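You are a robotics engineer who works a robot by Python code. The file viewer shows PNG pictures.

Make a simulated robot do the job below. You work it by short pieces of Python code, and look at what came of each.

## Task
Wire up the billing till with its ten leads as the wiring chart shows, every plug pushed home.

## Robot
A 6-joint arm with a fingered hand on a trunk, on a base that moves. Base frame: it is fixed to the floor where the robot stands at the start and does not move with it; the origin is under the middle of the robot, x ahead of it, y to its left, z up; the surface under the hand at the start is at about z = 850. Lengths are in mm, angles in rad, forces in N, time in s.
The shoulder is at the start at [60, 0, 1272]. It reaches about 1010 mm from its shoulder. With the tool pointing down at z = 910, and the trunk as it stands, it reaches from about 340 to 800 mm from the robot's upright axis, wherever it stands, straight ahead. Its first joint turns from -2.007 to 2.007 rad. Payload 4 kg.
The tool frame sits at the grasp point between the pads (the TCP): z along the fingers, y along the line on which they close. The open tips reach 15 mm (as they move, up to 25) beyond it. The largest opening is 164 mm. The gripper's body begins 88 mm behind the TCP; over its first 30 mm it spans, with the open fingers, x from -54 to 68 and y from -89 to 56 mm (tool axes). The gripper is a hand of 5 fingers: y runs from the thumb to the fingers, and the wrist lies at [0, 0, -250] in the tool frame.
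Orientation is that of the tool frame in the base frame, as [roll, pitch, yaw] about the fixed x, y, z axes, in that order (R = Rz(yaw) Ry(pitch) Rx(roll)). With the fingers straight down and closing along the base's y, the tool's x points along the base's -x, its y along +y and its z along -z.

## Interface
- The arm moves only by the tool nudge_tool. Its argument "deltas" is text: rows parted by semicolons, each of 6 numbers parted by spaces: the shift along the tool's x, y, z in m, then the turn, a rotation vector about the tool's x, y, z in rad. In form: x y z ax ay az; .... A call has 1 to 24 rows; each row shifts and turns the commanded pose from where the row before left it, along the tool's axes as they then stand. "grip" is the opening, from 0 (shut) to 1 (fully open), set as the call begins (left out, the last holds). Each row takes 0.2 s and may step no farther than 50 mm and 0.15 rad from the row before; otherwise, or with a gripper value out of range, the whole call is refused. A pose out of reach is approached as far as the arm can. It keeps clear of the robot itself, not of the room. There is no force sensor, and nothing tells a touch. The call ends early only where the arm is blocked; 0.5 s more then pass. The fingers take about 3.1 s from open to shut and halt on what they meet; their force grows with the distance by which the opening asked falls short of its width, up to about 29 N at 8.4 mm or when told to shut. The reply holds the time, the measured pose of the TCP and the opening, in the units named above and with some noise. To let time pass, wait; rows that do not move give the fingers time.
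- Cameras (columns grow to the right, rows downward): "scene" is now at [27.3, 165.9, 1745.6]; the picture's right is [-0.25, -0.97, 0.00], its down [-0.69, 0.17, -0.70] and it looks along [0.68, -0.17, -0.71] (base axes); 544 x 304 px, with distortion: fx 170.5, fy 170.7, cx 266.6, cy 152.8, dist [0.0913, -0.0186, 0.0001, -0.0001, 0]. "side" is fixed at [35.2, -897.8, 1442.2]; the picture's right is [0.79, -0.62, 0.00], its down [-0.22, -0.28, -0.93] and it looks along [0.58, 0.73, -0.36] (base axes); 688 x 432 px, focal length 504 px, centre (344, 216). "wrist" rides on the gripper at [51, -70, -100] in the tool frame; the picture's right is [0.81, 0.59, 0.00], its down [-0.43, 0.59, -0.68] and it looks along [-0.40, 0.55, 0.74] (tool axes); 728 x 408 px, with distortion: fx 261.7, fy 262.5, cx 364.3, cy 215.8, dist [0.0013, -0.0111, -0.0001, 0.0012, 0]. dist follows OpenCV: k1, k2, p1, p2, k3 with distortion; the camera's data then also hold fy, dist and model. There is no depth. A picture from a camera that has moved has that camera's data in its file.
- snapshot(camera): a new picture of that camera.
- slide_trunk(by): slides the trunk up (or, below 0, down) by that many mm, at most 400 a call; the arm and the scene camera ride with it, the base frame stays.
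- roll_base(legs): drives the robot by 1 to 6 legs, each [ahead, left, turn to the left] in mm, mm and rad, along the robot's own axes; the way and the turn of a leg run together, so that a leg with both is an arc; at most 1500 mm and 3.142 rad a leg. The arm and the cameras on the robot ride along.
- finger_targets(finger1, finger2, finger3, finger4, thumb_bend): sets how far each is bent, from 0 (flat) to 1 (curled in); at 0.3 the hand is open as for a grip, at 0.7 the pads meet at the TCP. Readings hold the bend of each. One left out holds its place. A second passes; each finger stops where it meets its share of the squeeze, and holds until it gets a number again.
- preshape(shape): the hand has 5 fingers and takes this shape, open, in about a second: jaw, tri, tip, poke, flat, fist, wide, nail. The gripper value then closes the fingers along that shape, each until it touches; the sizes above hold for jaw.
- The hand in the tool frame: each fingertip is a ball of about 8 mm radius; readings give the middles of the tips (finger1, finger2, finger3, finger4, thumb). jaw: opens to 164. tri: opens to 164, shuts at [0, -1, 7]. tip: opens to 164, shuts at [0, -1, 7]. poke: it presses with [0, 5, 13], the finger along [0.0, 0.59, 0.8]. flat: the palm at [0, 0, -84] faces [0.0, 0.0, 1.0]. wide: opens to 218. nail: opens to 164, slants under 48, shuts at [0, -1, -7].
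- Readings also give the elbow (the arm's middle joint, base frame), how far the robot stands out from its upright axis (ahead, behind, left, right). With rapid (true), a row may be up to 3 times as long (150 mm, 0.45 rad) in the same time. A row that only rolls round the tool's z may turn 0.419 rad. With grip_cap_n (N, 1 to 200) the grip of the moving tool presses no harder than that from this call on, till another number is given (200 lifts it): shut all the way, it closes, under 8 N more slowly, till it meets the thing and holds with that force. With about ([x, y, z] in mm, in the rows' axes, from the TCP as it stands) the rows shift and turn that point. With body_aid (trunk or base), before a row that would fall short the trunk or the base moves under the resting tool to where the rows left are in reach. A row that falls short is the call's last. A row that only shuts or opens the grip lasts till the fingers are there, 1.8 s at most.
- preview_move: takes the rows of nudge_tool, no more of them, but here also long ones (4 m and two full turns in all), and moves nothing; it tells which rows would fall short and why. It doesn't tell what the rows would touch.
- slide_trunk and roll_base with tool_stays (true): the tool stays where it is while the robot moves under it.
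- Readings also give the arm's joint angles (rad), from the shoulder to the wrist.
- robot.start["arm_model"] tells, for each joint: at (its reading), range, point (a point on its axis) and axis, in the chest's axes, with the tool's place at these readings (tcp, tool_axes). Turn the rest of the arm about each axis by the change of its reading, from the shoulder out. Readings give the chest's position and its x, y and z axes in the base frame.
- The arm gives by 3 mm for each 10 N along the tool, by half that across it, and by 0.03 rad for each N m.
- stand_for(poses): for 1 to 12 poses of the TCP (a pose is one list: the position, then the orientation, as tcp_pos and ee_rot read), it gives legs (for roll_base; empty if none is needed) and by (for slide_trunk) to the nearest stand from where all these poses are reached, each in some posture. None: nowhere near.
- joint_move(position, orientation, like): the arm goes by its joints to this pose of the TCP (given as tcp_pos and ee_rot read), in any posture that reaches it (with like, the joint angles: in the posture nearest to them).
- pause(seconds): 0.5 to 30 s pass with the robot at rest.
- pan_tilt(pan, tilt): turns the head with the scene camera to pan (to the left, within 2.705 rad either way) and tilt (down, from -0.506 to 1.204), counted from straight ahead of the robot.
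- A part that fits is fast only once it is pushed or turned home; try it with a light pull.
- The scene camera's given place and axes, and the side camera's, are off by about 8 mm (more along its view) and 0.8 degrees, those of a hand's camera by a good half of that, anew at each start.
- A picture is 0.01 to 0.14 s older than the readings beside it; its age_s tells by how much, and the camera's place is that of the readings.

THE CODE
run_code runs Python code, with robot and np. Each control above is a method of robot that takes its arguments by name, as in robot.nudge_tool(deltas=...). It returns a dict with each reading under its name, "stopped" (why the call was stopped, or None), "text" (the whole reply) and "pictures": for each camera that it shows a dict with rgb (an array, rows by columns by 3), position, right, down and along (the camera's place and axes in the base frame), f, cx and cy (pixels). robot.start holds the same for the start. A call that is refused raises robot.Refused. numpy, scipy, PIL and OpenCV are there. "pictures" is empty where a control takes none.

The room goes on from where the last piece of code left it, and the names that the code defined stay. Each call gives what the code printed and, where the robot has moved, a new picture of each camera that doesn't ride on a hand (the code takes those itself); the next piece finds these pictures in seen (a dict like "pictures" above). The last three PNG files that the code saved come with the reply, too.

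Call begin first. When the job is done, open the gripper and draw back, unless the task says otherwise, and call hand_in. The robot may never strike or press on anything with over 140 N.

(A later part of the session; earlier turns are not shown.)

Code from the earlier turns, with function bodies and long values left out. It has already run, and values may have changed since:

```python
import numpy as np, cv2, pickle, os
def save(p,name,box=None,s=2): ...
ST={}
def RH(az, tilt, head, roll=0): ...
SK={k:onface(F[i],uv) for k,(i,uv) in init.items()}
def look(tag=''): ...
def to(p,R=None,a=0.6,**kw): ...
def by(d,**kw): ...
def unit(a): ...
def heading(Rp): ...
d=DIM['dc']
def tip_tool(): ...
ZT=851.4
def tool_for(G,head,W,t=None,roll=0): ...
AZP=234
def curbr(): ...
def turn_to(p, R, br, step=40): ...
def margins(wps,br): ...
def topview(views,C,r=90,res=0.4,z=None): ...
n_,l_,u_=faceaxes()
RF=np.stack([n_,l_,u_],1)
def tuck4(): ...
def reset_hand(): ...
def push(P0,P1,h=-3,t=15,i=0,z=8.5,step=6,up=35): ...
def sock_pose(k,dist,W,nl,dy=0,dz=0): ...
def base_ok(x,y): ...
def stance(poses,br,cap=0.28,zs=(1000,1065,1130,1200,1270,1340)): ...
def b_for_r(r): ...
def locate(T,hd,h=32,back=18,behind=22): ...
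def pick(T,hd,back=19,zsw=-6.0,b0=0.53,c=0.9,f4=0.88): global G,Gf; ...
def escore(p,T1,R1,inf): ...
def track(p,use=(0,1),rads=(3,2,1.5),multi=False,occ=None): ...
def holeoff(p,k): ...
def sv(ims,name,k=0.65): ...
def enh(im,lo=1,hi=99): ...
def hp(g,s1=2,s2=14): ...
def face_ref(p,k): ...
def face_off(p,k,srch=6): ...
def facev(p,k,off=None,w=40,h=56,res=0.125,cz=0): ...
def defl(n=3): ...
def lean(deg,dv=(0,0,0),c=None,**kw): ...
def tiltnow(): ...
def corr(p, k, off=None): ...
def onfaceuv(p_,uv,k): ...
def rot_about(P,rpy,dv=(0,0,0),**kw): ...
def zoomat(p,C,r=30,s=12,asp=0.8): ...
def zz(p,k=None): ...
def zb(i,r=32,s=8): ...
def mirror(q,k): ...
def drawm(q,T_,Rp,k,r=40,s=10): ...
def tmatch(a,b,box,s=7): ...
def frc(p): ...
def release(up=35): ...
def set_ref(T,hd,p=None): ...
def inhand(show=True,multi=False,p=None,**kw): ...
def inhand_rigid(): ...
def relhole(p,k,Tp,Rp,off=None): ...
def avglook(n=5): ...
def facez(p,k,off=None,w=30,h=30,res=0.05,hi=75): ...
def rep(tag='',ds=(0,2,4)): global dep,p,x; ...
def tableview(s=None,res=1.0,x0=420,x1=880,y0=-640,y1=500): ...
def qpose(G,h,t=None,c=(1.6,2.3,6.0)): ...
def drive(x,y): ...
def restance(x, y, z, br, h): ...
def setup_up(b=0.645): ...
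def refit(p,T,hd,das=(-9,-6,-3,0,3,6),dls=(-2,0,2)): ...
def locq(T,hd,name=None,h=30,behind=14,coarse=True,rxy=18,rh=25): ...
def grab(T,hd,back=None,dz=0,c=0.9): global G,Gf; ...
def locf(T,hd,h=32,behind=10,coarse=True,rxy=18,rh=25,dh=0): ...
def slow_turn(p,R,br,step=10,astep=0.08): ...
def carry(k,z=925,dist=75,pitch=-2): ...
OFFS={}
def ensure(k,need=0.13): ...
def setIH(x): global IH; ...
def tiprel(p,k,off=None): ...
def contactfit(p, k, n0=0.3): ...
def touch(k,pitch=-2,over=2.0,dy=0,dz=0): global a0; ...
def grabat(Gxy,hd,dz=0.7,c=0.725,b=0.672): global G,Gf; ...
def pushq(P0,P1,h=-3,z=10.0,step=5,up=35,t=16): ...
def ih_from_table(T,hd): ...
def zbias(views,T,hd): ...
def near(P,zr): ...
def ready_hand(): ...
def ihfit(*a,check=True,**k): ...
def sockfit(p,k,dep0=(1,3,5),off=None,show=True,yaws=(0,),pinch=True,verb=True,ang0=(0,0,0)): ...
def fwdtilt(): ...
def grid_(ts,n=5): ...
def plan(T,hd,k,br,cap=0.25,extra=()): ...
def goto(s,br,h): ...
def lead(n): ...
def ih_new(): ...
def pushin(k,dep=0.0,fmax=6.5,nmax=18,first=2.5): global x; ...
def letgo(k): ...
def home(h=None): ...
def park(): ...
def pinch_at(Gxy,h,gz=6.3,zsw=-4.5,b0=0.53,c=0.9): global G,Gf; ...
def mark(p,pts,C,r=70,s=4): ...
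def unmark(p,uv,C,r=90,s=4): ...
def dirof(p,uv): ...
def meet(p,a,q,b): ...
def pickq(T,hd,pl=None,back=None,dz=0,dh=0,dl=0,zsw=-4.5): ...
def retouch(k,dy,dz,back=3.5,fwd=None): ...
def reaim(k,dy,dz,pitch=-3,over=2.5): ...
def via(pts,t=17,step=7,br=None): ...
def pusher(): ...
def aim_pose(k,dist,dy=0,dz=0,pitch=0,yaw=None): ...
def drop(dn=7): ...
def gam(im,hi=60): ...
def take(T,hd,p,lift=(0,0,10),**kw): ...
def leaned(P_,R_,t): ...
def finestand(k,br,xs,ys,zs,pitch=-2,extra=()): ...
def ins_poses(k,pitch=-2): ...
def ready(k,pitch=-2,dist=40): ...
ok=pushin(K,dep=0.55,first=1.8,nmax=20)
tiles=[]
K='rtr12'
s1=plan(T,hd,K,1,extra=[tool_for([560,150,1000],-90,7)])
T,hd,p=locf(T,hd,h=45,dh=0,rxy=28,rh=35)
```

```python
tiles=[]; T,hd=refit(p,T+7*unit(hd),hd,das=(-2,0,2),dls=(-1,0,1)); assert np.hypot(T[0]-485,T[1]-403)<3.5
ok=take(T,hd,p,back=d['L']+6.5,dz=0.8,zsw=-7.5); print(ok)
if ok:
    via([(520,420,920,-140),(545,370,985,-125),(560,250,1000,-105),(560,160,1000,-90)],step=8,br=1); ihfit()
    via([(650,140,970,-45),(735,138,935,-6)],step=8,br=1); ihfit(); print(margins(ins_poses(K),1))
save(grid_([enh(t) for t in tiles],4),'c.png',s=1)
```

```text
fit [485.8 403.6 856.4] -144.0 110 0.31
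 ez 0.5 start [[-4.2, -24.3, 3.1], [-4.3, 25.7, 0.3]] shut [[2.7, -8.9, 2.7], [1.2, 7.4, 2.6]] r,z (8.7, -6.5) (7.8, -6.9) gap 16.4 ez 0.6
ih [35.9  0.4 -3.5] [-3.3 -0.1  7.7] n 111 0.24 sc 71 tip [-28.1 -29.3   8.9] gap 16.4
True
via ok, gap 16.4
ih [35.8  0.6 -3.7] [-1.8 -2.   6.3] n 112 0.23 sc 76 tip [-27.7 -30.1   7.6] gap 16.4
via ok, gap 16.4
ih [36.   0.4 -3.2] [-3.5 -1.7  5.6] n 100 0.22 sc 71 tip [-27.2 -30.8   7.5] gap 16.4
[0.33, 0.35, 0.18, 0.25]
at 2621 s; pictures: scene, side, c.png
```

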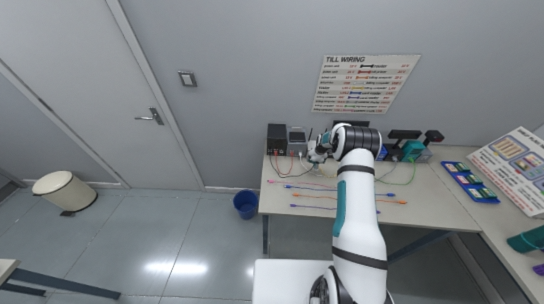

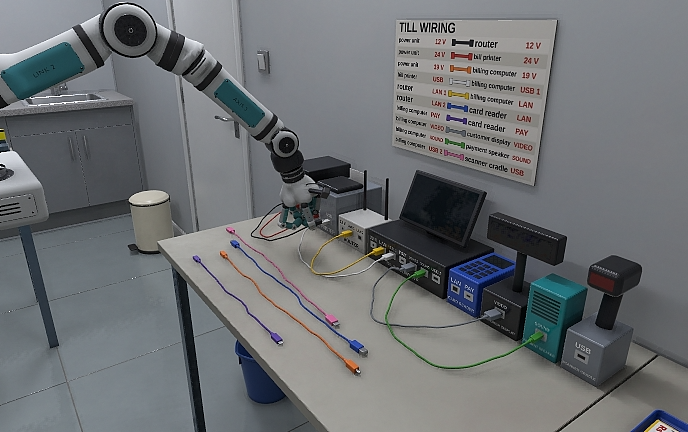

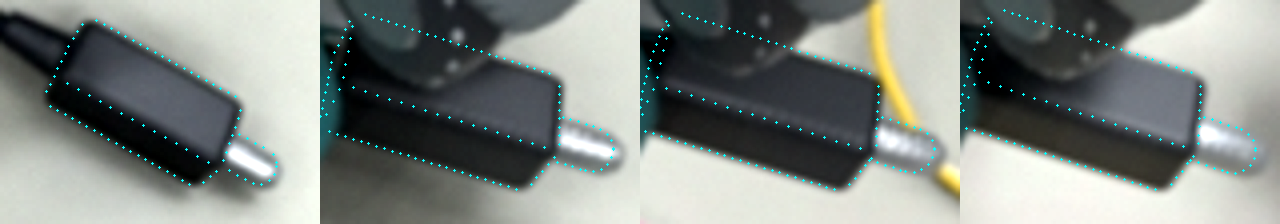

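```python
tiles=[]
carry(K,z=925,dist=55); p=ready(K); p=touch(K,over=1.8,dy=0.5,dz=-0.6); x=sockfit(p,K,dep0=(0.5,2,3.5)); print()
save(grid_([cv2.resize(enh(t),(320,224)) for t in tiles]),'c.png',s=1)
```

```text
carried, gap 16.4 q [0.192, 1.068, 0.0, 1.258, 0.147, 0.541, -2.674]
ih [36.1  0.6 -3.2] [-4.5 -1.7  5.5] n 97 0.22 sc 68 tip [-27.3 -30.8   7.6] gap 16.4
margins [0.32, 0.18, 0.25] fwd tilt 16.2
ih [35.8  0.9 -3.6] [-4.3 -4.2  3.5] n 98 0.24 sc 69 tip [-26.4 -31.9   5.9] gap 15.9
hole [-0.    1.84 -1.15] 0.98
ih [35.8 -0.1 -3.8] [ 8.  -4.6  3.4] n 104 0.19 sc 65 tip [-26.3 -32.1   5.8] gap 15.9
ih [36.  -0.1 -3.6] [ 7.6 -3.1  4. ] n 100 0.2 sc 62 tip [-26.5 -31.7   6.8] gap 15.9
 at13 [-12.7   2.3  -1.4] (array([ 0.  ,  1.75, -1.75]), 0.89)
ih [35.9 -0.  -3.8] [ 7.8 -4.   3.4] n 110 0.23 sc 66 tip [-26.3 -32.    6.2] gap 15.9
 at5 [-4.4  0.8 -0.5] (array([0.  , 1.  , 0.25]), 0.89)
  face off [1.   0.25] 0.89
ih [35.6 -0.2 -3.7] [ 7.6 -4.7  5. ] n 101 0.21 sc 58 tip [-27.  -31.3   5.6] gap 17.1
 touch [ 0.4  0.5 -0.7] on face [ 0.3  0.3 -0.6] defl [-0.6 -0.3 -0.2] fingers [-0.3 -0.3 -0.2  0.1]
  face off [ 1.75 -1.  ] 0.86
  dep 0.2 yz [ 0.1 -0.1] rpy [-4.1 -2.9  0.7] sc 49 pinch [-35.1  -0.3   3.9]
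at 2628 s; pictures: scene, side, b.png, c.png
```

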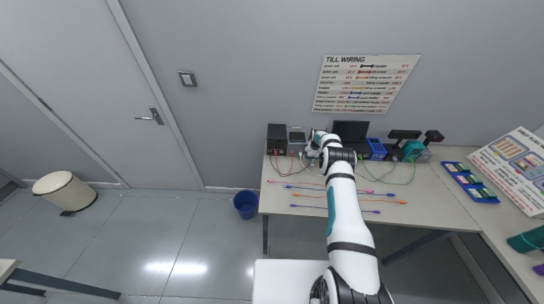

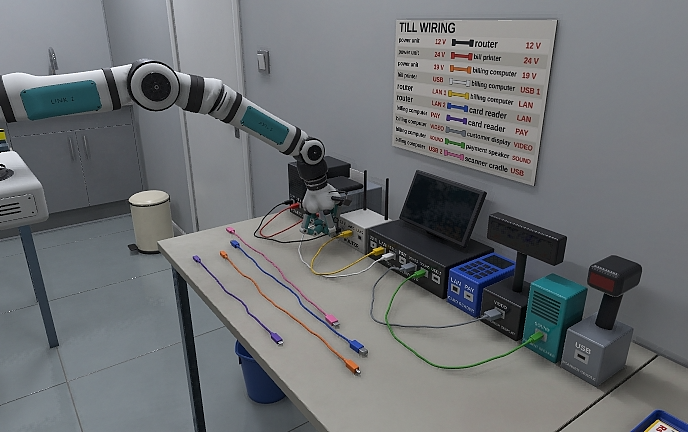

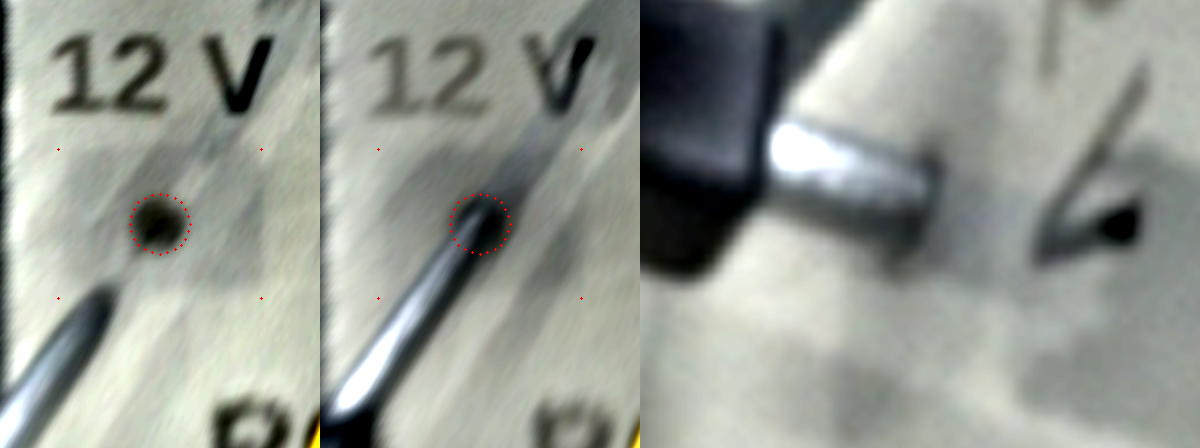

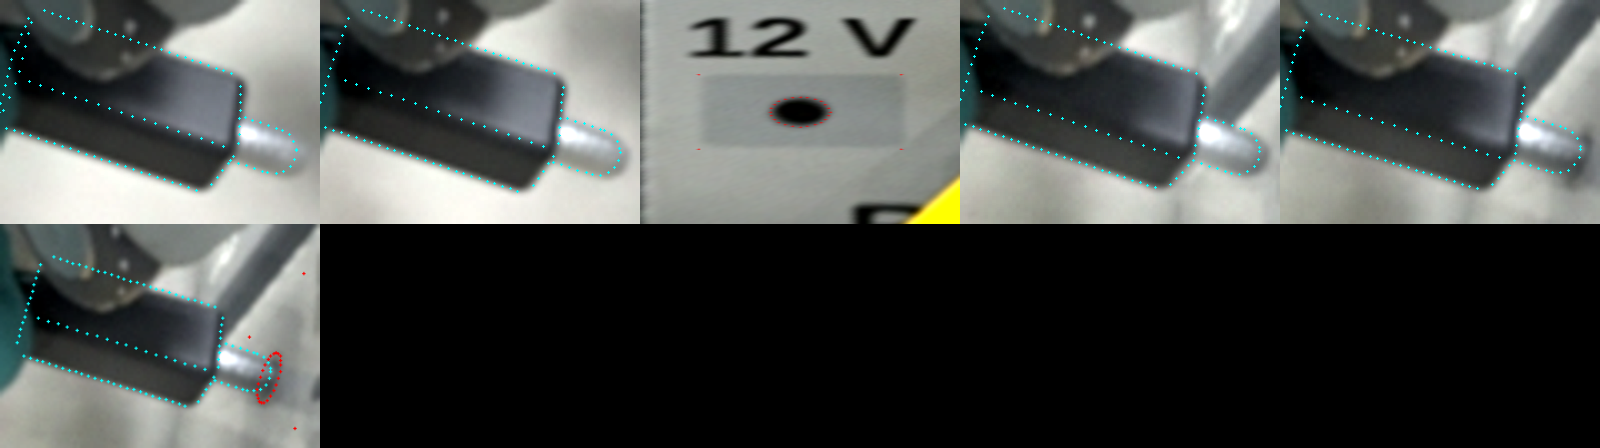

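```python
tiles=[]
by(1.2*n_,step=1,a=0); lean(4,step=1); x=sockfit(look(),K,dep0=(0.5,2),ang0=(-0.05,-0.03,0)); print()
ok=pushin(K,dep=max(0.55,x[0]),first=1.8,nmax=20); print(ok,fwdtilt(),defl(),ST['joint angles']); save(grid_([cv2.resize(enh(t),None,fx=1.2,fy=1.2) for t in tiles[-8:]],4),'c.png',s=1)
if ok: p=letgo(K)
```

```text
dep 1.7 yz [0.2 0.1] rpy [-4.2 -2.9 -0.9] sc 54 pinch [-35.2  -0.1   4.4] 
d1.9 f1.6 r-4 p-3 y0 s55 g16 | d2.8 f2.1 r-4 p-5 y-1 s51 g16 | d4.0 f2.4 r-4 p-2 y-1 s54 g17 | d4.4 f3.0 r-3 p-2 y-1 s52 g15 | d5.1 f3.1 r-3 p-1 y-1 s51 g15 | d7.4 f3.3 r-4 p1 y1 s46 g16 | d7.7 f4.5 r-4 p1 y1 s47 g16 | d8.0 f5.1 r-4 p0 y0 s46 g16 | d8.0 f5.7 r-4 p-2 y-1 s45 g17 | d7.9 f5.6 r-4 p0 y0 s44 g16 | d7.7 f7.2 r-3 p0 y0 s44 g17
True 22.50424081708384 (array([-7.2,  0.5, -0.6]), array([-0.25,  0.74, -0.2 ])) [0.15, 1.274, 0.0, 0.935, -0.031, 0.548, -2.525]
  dep 9.2 yz [ 0.1 -0. ] rpy [-3.4 -0.6 -1.7] sc 58 pinch 
gap to face ('black', -0.2)
at 2644 s; pictures: scene, side, c.png, z.png
```

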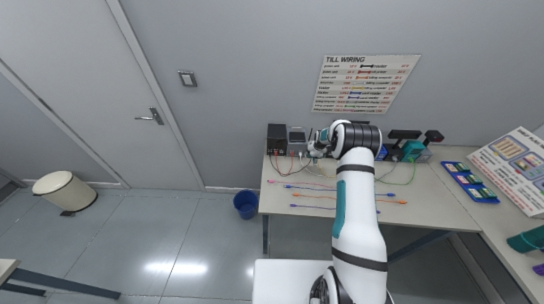

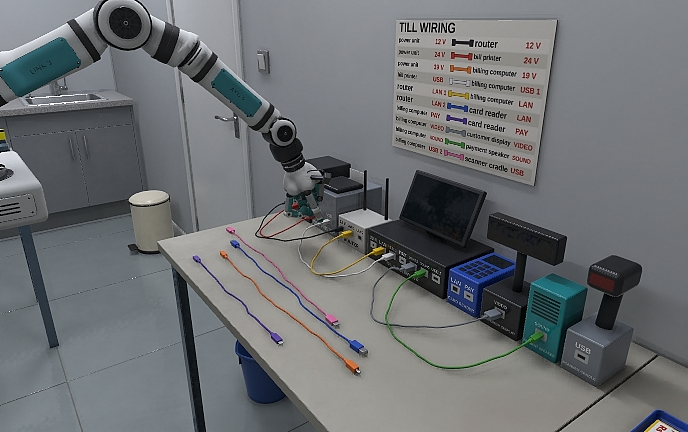

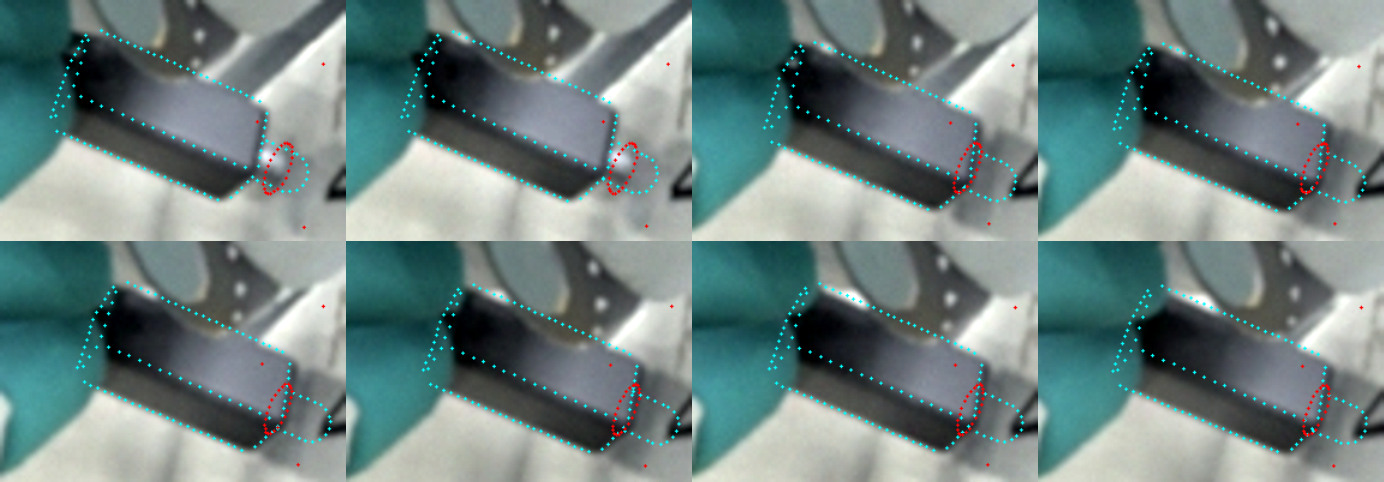

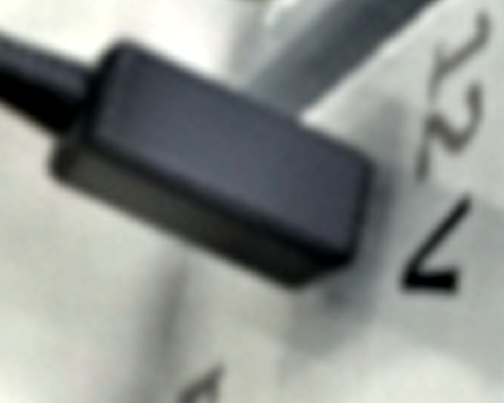

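```python
tiles=[]; park(); lead('pink'); K='scnUSB'; print(d)
for br,F in ((1,-2.7),(1,-8),(1,-14),(2,-2.7),(2,2)):
    ps=[tool_for(SK[K]+RF@[-85,0,5],F,7,t=18),tool_for(SK[K]+RF@[-40,0,3],F,7,t=19),tool_for(SK[K]+RF@[-25,0,3],F,7,t=24)]
    print(br,F,stance(ps,br,cap=0.3,zs=(1000,1065,1130,1200,1270,1340,1400)))
save(tableview(res=0.75),'a.png',s=1)
```

```text
f4 (-15.7, -0.4, -18.9) [0.75, 0.76, 0.75, 0.86, 1.0]
{'L': 26.5, 'W': 16.3, 'H': 9.5, 'nl': 8.5, 'nw': 12, 'nh': 4.5}
1 -2.7 (-0.01, -20.1, -250, 1000)
1 -8 (0.08, -20.1, -250, 1065)
1 -14 (0.19, 0, -250, 1065)
2 -2.7 (0.25, 140, -150, 1400)
2 2 (0.3, 140, -125, 1271.9)
at 2657 s; pictures: scene, side, a.png
```

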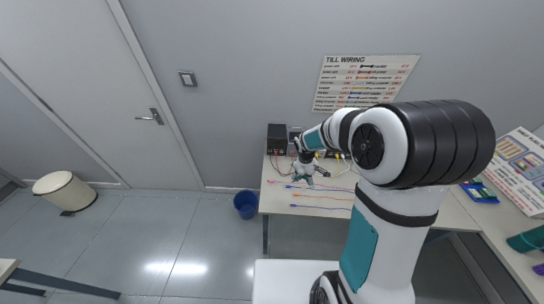

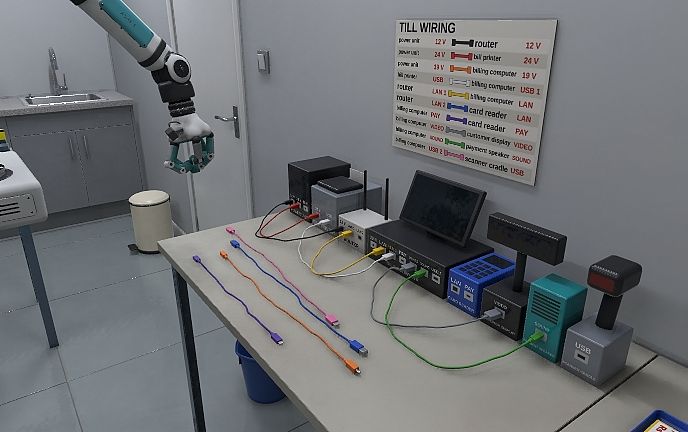

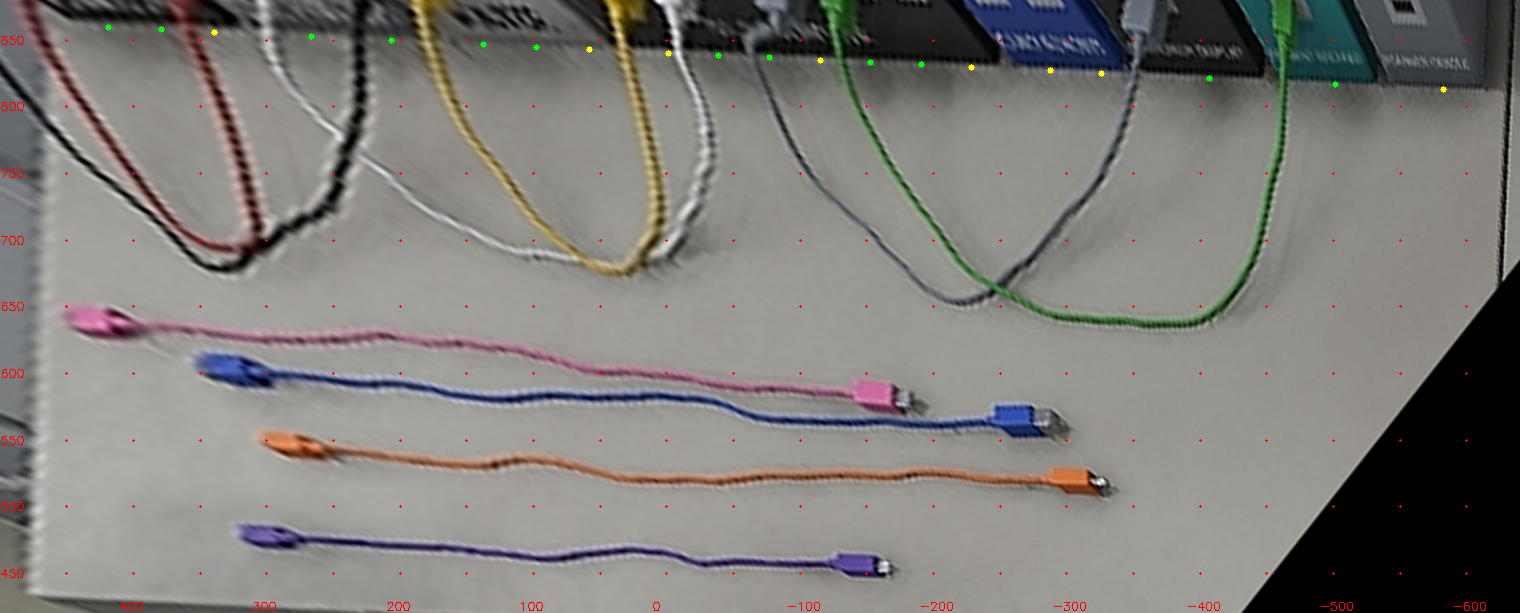

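```python
goto((0.1,-20,-250,1065),1,-40)
turn_to(np.array([580,-210,940.]),RH(AZP,10,-15),1); pusher()
pushq((581,-216),[(565,-208),(561,-163),(608,-160)],h=-10,z=9.0,t=10); ready_hand()
T=np.array([625,-178,856.]); hd=-85; tiles=[]
T,hd,p=locf(T,hd,h=45,dh=0,rxy=22,rh=35)
save(np.hstack([cv2.resize(tiles[0],(572,400)),topview([p],T-30*unit(hd),r=70,res=0.35)]),'c.png',s=1)
```

```text
chest [ -19.6  259.1 1065. ] []
base [-23.0, -244.9, -0.01]
[516.6, -250.5, 1057.6] [-0.091, 0.019, 0.0, 1.937, -0.201, 1.021, -1.634]
pusher (7.1, 0.7, 5.5) (7.6, -0.1, 6.1) (-15.5, 0.4, -21.1)
f4 (-14.7, -0.2, -19.1) [0.75, 0.76, 0.76, 0.86, 1.0]
sil -0.58 [ 599.6 -156.4  856.2] -100
fit [ 597.9 -150.9  856.1] -97.8 40 0.31
at 2696 s; pictures: scene, side, c.png
```

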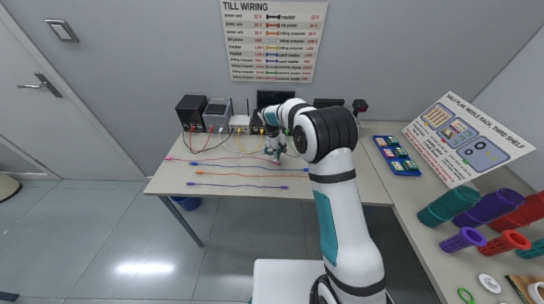

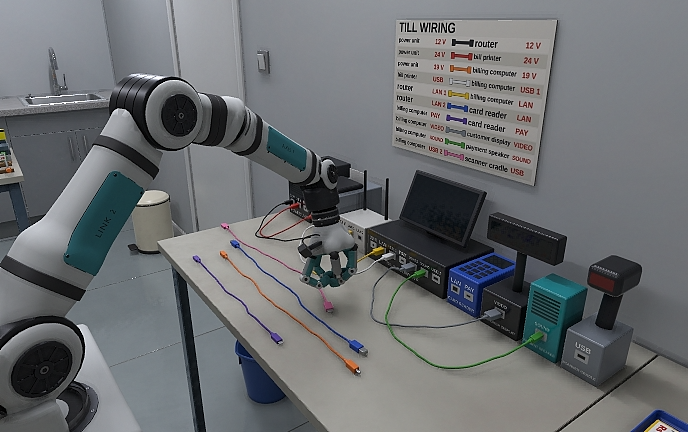

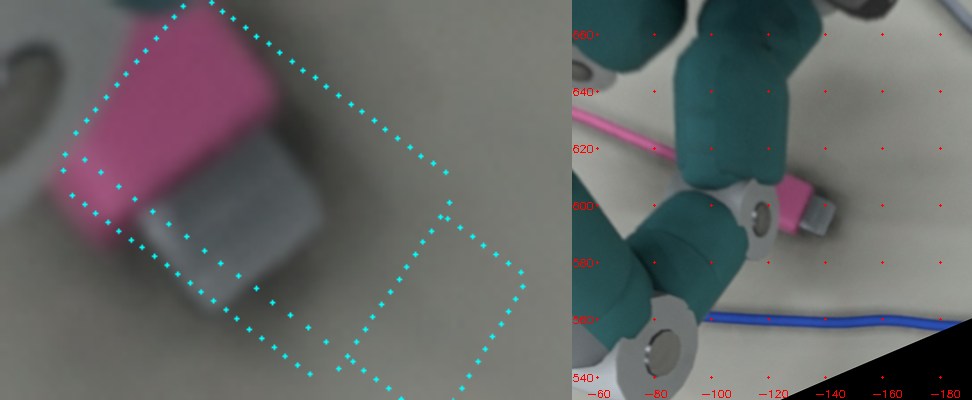

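```python
T=np.array([598,-133,856.]); hd=-115; tiles=[]
T,hd,p=locf(T,hd,h=45,dh=0,rxy=15,rh=25)
save(np.hstack([cv2.resize(tiles[0],(572,400)),topview([p],T-30*unit(hd),r=70,res=0.35)]),'c.png',s=1); save(tableview(res=0.75),'a.png',s=1)
```

```text
sil 0.94 [ 598.6 -130.3  856.2] -112
fit [ 597.2 -132.5  856.3] -113.4 130 0.31
at 2699 s; pictures: scene, side, c.png, a.png
```

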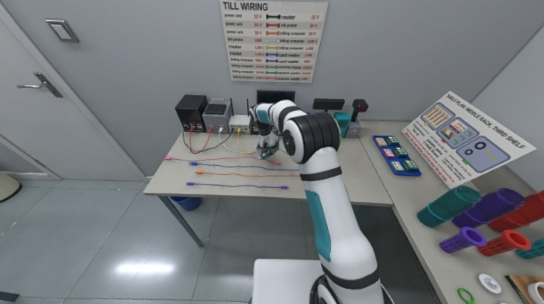

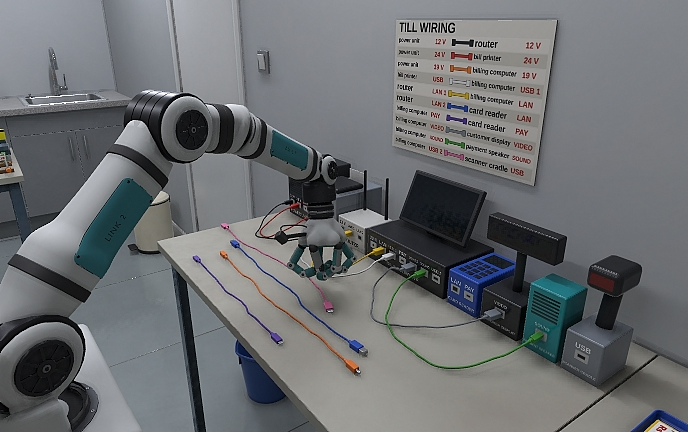

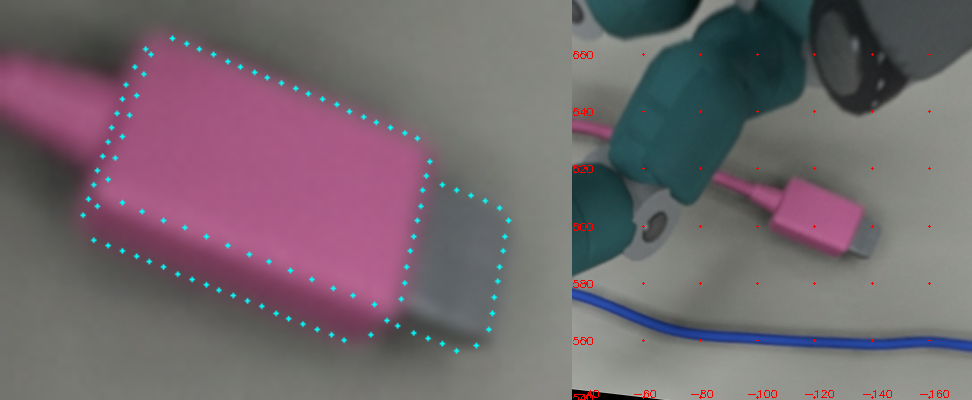

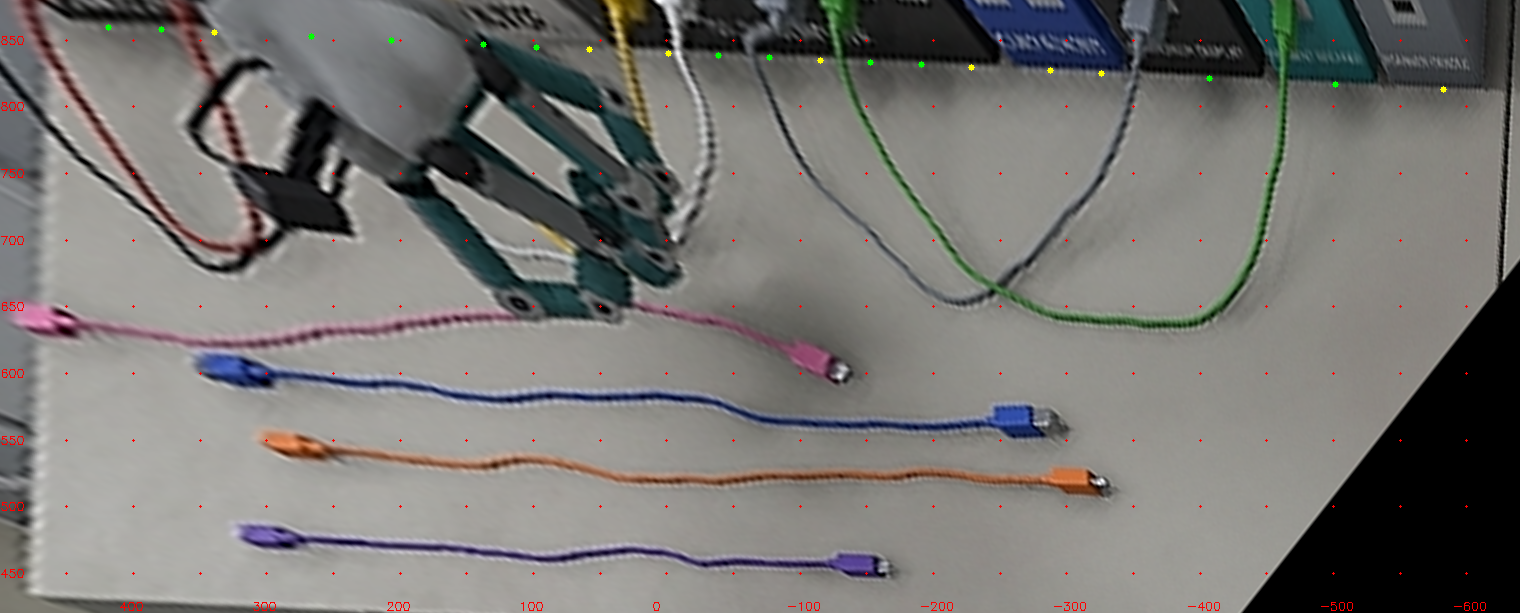

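```python
tiles=[]
ok=take(T,hd,p,back=d['L']+6.8,dz=0.6,zsw=-7.5,dh=-7); print(ok)
if ok:
    via([(612,-120,900,-112),(625,-250,925,-100),(635,-420,930,-85)],step=9,br=1); ihfit()
    via([(660,-530,930,-55),(715,-575,930,-20)],step=8,br=1); ihfit()
    for YAW in (0,-3): print(YAW,margins(ins_poses(K),1))
save(grid_([enh(t) for t in tiles],4),'c.png',s=1)
```

```text
ez 0.5 start [[-5.6, -22.2, 3.4], [-5.1, 26.4, 1.0]] shut [[2.3, -9.0, 1.9], [1.4, 5.5, 2.5]] r,z (9.3, -5.9) (5.2, -6.7) gap 14.5 ez 0.4
ih [35.9  0.4 -3.7] [ 7.1 -0.7  4. ] n 136 0.19 sc 78 tip [-25.2 -32.1   8.7] gap 15.0
True
via ok, gap 15.3
ih [35.4  1.3 -3.4] [-3.3 -3.3  1.7] n 106 0.22 sc 76 tip [-24.1 -33.4   6.5] gap 15.3
via ok, gap 16.9
ih [35.5  1.3 -3.2] [-2.6 -2.6 -0.9] n 109 0.19 sc 72 tip [-22.6 -34.6   6.9] gap 16.9
0 [-0.07, -0.06, -0.05, -0.09]
-3 [-0.01, 0.01, -0.02, -0.02]
at 2720 s; pictures: scene, side, c.png
```

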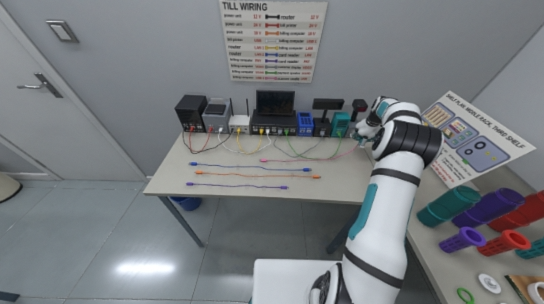

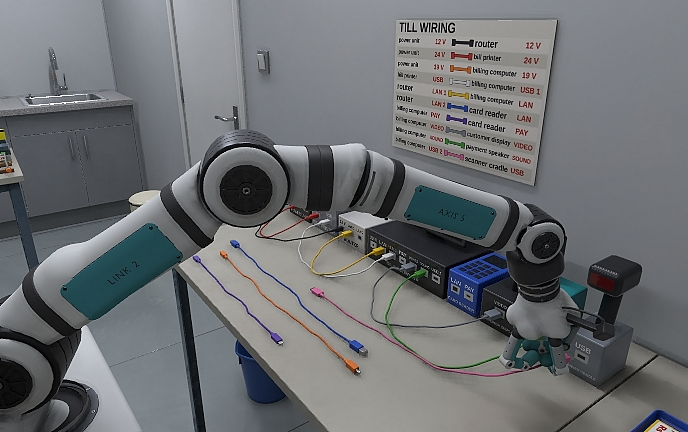

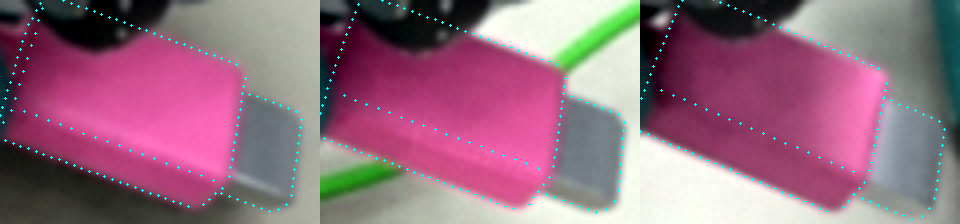

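```python
YAW=0; tt=tip_tool(); c=(tt[0]+tt[2])/2
for h in (-25,-18,-12): print(h,margins([qpose([600,-545,900],h,14,c),qpose([655,-545,862],h,14,c)],1),plan(np.array([690,-555,856.]),h,K,2))
```

```text
stance (-0.06, 140, -150, 1340)
-25 [0.42, 0.47] (-0.06, 140, -150, 1340)
stance (0.12, 140, -75, 1340)
-18 [0.25, 0.3] (0.12, 140, -75, 1340)
stance (0.21, 140, -75, 1270)
-12 [0.11, 0.16] (0.21, 140, -75, 1270)
at 2720 s; pictures: none, as the robot has not moved
```

```python
tiles=[]
via([(620,-550,915,-30),(600,-545,900,-18),(645,-548,872,-11)],t=14,step=7,br=1); p,Tp,Rp=ihfit(); print(Tp,heading(Rp))
drop(9)
T=np.r_[Tp[:2],856.]; hd=heading(Rp); s2=plan(T,hd+4,K,2); assert s2[0]>0.1; goto(s2,2,70)
tiles=[]; T,hd,p=locf(T,hd,h=45,dh=6,rxy=15,rh=25)
save(np.hstack([cv2.resize(tiles[0],(572,400)),topview([p],T-30*unit(hd),r=70,res=0.35)]),'c.png',s=1)
```

```text
via ok, gap 16.9
ih [35.4  0.8 -3.1] [-3.7 -3.4 -1.3] n 115 0.16 sc 69 tip [-21.9 -35.1   6.1] gap 16.9
[ 681.68  -554.488  869.888] -12.324626176176219
f4 (-14.3, 1.1, -18.8) [0.75, 0.76, 0.75, 0.86, 1.0]
stance (0.21, 140, -100, 1270)
chest [ -22.5 -245.5 1267.8] []
base [135.4, -96.4, -0.004]
[679.3, -91.5, 1058.8] [0.11, 0.38, 0.0, 2.039, 0.372, 0.703, 2.145]
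sil 0.92 [ 679.9 -558.6  856.2] -17.324626176176217
fit [ 682.1 -559.3  856.2] -18.1 113 0.23
at 2766 s; pictures: scene, side, c.png
```

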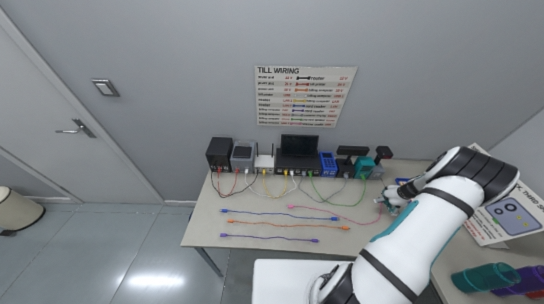

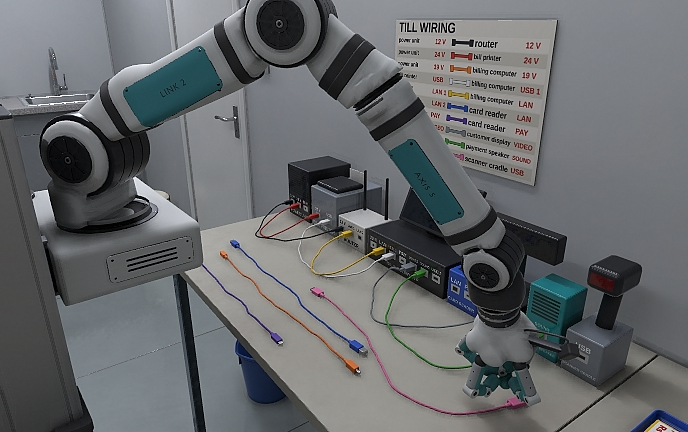

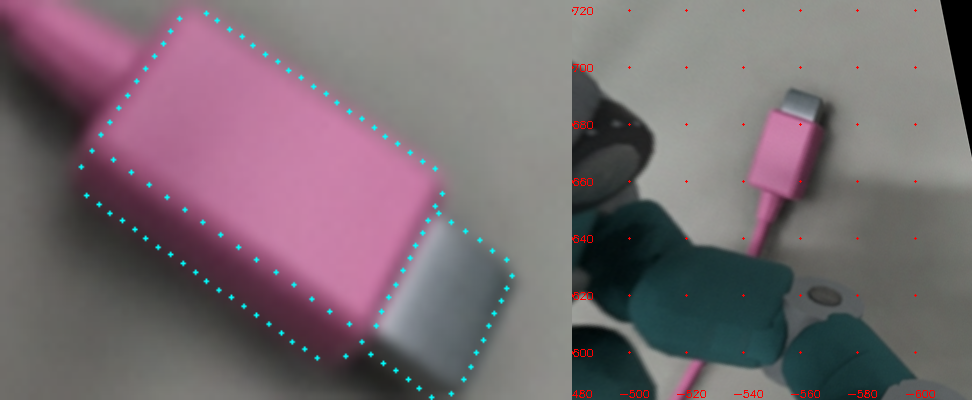

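```python
tiles=[]
G_=np.r_[T[:2],ZT+7]-33*unit(hd); m=margins([tool_for(G_,hd+5,7),tool_for(G_+[0,0,20],hd+5,7)],2); print(m); assert min(m)>0.04
ok=take(T,hd,p,back=d['L']+6.8,dz=0.3,zsw=-7.5,dh=5); print(ok)
if ok:
    via([(660,-555,905,-8),(710,-578,925,-2)],step=7,br=2); ihfit(); print(margins(ins_poses(K),2))
    ensure(K,need=0.1); carry(K,z=925,dist=55); p=ready(K); p=touch(K,over=2.0,dy=0.3,dz=-0.5); x=sockfit(p,K,dep0=(0.5,2,3.5)); print()
save(grid_([cv2.resize(enh(t),(320,224)) for t in tiles]),'c.png',s=1)
```

```text
[0.21, 0.2]
 ez 0.6 start [[-6.0, -26.3, 2.2], [-5.1, 24.5, 0.1]] shut [[1.0, -11.2, 1.0], [-0.0, 5.8, 2.8]] r,z (9.4, -5.4) (7.6, -7.4) gap 17.1 ez 0.0
ih [35.2 -0.1 -3.3] [-3.7 -3.1 -2.2] n 113 0.17 sc 68 tip [-21.4 -34.6   6.5] gap 17.1
True
via ok, gap 17.1
ih [35.5  0.5 -3.3] [-2.6 -3.  -3.3] n 119 0.18 sc 85 tip [-21.4 -34.9   6.7] gap 17.1
[0.3, 0.27, 0.17, 0.24]
carried, gap 17.1 q [0.824, 1.107, 0.0, 1.162, 0.328, 0.75, 2.71]
ih [35.6  0.5 -3.2] [-2.8 -2.6 -3. ] n 114 0.19 sc 80 tip [-21.5 -34.8   7. ] gap 17.1
margins [0.28, 0.17, 0.23] fwd tilt 15.4
ih [35.5  0.4 -3.2] [-2.9 -3.  -3.3] n 113 0.18 sc 80 tip [-21.3 -34.9   6.6] gap 17.1
hole [ 0.    3.13 -2.07] 0.99
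ih [35.4  0.4 -3.2] [-3.1 -3.7 -3.7] n 123 0.18 sc 85 tip [-21.  -35.2   6. ] gap 17.1
ih [35.4  0.2 -3. ] [-3.2 -4.  -3.9] n 117 0.22 sc 76 tip [-20.8 -35.4   5.7] gap 17.1
 at13 [-12.1   2.4  -1.3] (array([ 0.  ,  3.25, -4.  ]), 0.9)
ih [35.5  0.3 -3.1] [-2.9 -3.7 -3.8] n 117 0.18 sc 74 tip [-21.  -35.3   6. ] gap 17.1
 at5 [-4.7  0.8 -2.4] (array([ 0.  ,  4.  , -3.75]), 0.9)
ih [35.4  0.4 -3.2] [-2.9 -4.5 -4.3] n 119 0.2 sc 73 tip [-20.8 -35.6   5.5] gap 17.1
 at5 [-5.  -0.8  1. ] (array([ 0.  ,  3.  , -3.25]), 0.9)
ih [35.4  0.4 -3.1] [-3.1 -4.3 -4.1] n 116 0.19 sc 74 tip [-20.9 -35.5   5.6] gap 17.1
 at5 [-4.9  0.  -0.1] (array([ 0.  ,  5.  , -4.75]), 0.86)
  face off [ 5.   -4.75] 0.86
ih [34.9  0.2 -3.1] [-2.3 -1.9 -2.8] n 118 0.19 sc 74 tip [-21.  -34.2   7.2] gap 17.1
 touch [-0.7  1.6 -2. ] on face [ 0.3  4.1 -5. ] defl [-1.6  0.1  0.8] fingers [-1.  -0.4 -0.9 -1.5]
  face off [ 3.   -2.25] 0.87
  dep -1.0 yz [ 0.2 -0. ] rpy [-0.8 -2.8 -0.8] sc 63 pinch [-34.6  -0.1   3. ]
at 2784 s; pictures: scene, side, b.png, c.png
```

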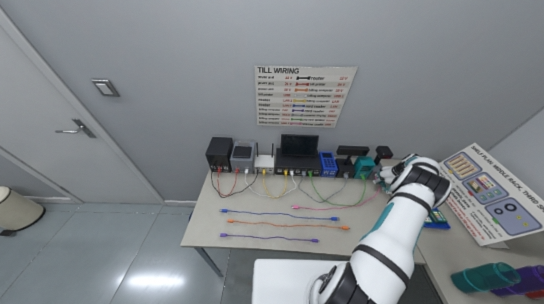

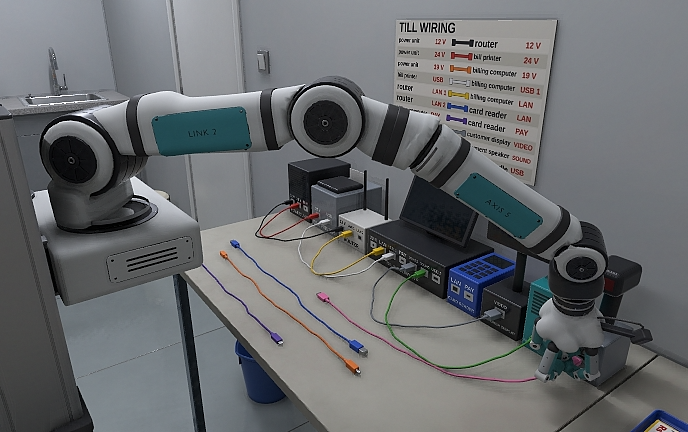

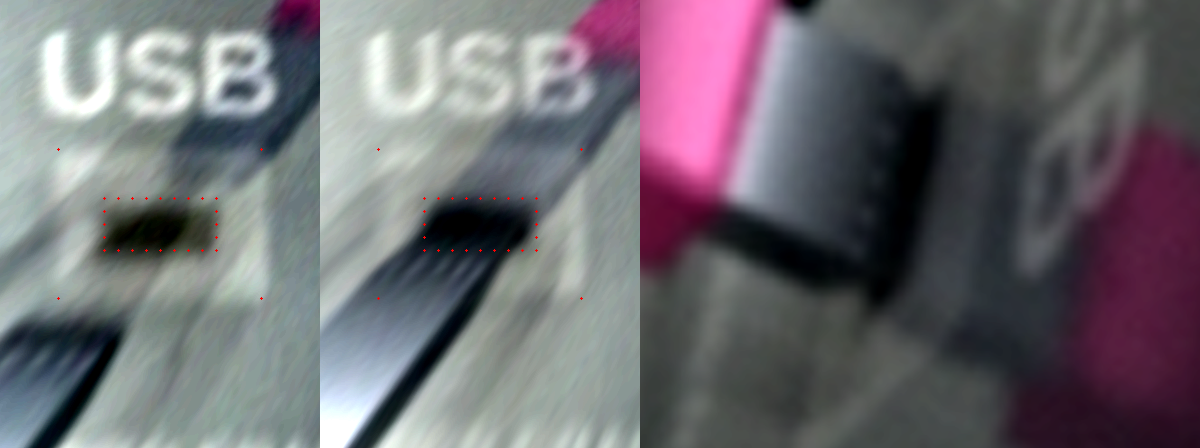

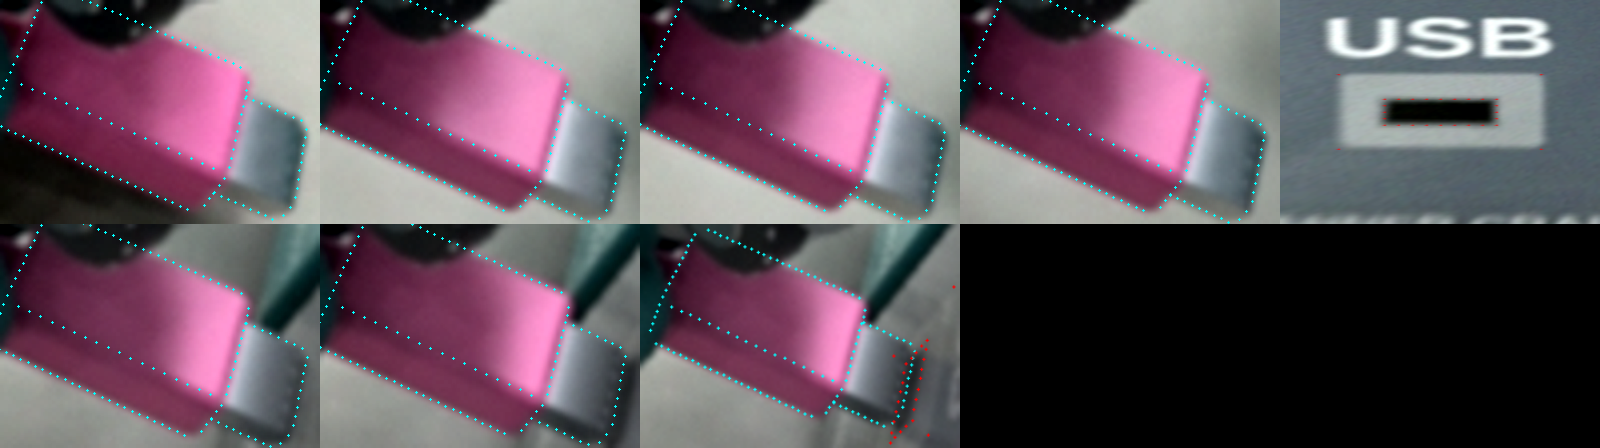

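```python
tiles=[]
p=retouch(K,-3.0,3.6,back=5,fwd=5); x=sockfit(p,K,dep0=(0.5,2,3.5)); print(); save(tiles[-1],'c.png',s=2)
```

```text
ih [35.4  0.4 -3.1] [-2.4 -4.1 -4.1] n 113 0.16 sc 76 tip [-20.9 -35.4   5.7] gap 17.1
 off [-4.6 -3.   4. ]
  face off [ 4.75 -4.75] 0.84
ih [35.   0.1 -3. ] [-2.8 -2.9 -3.8] n 120 0.18 sc 74 tip [-20.5 -34.9   6.4] gap 17.1
 touch [-0.6 -3.2  2.4] on face [ 0.3 -1.  -0.2] defl [-2.  -0.7  0.7] fingers [-0.5 -0.  -0.4  0. ]
  face off [ 4.  -3.5] 0.81
  dep -0.2 yz [-0.6 -0.2] rpy [2.3 1.  2.8] sc 54 pinch [-35.6  -0.3   4. ]
at 2787 s; pictures: scene, side, b.png, c.png
```

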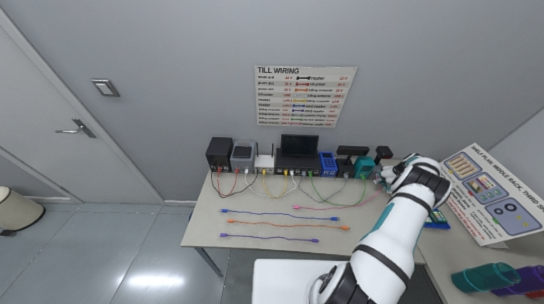

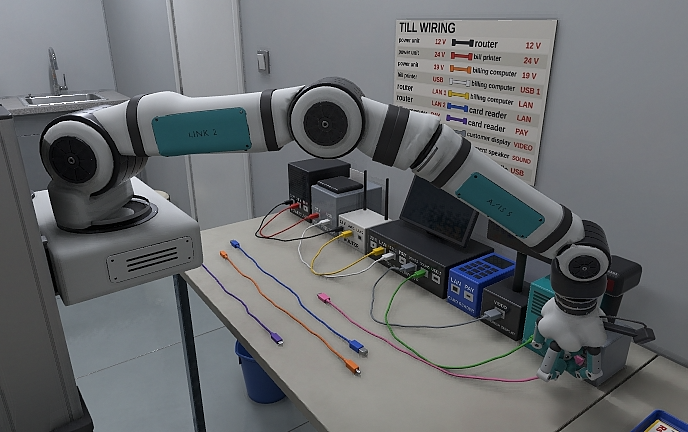

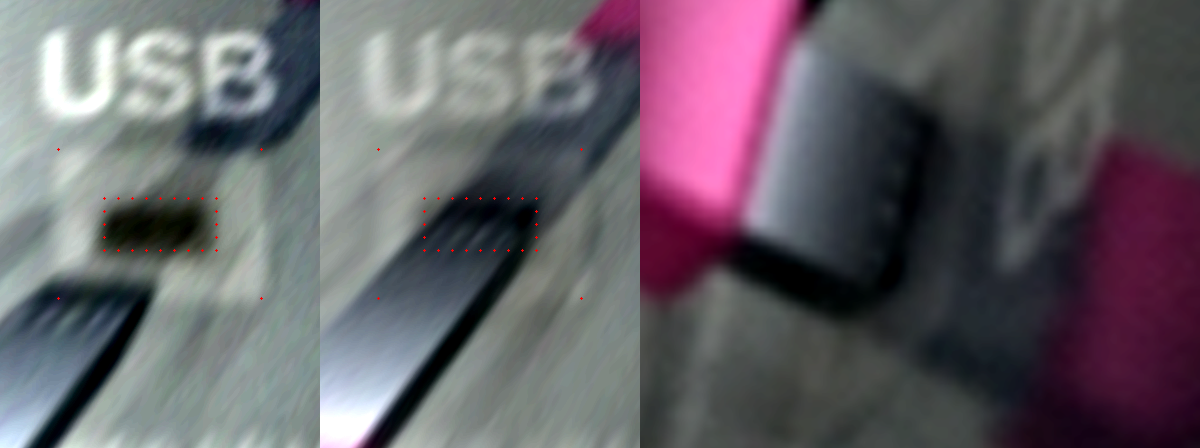

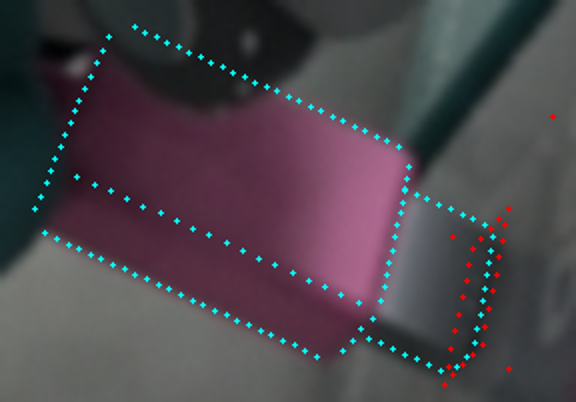

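```python
tiles=[]
p=retouch(K,1.5,-0.9,back=4.5,fwd=4.8); x=sockfit(p,K,dep0=(0.5,2,3.5)); print(); save(tiles[-1],'c.png',s=2)
```

```text
ih [35.5  0.3 -3.1] [-2.3 -3.4 -3.7] n 113 0.15 sc 75 tip [-21.1 -35.2   6.3] gap 17.1
 off [-2.9 -1.7  1.2]
  face off [ 5.  -4.5] 0.85
ih [34.9  0.2 -3. ] [-2.5 -2.1 -3.6] n 104 0.17 sc 68 tip [-20.5 -34.6   6.9] gap 17.1
 touch [ 0.8 -1.6  1.6] on face [ 0.3 -2.8  3.1] defl [-0.5 -1.   1.4] fingers [-0.8 -0.2 -0.6 -1.4]
  face off [ 3.25 -2.75] 0.77
  dep 1.1 yz [-0.1  0.1] rpy [1.4 0.9 1.9] sc 58 pinch [-35.3  -0.2   3.6]
at 2790 s; pictures: scene, side, b.png, c.png
```

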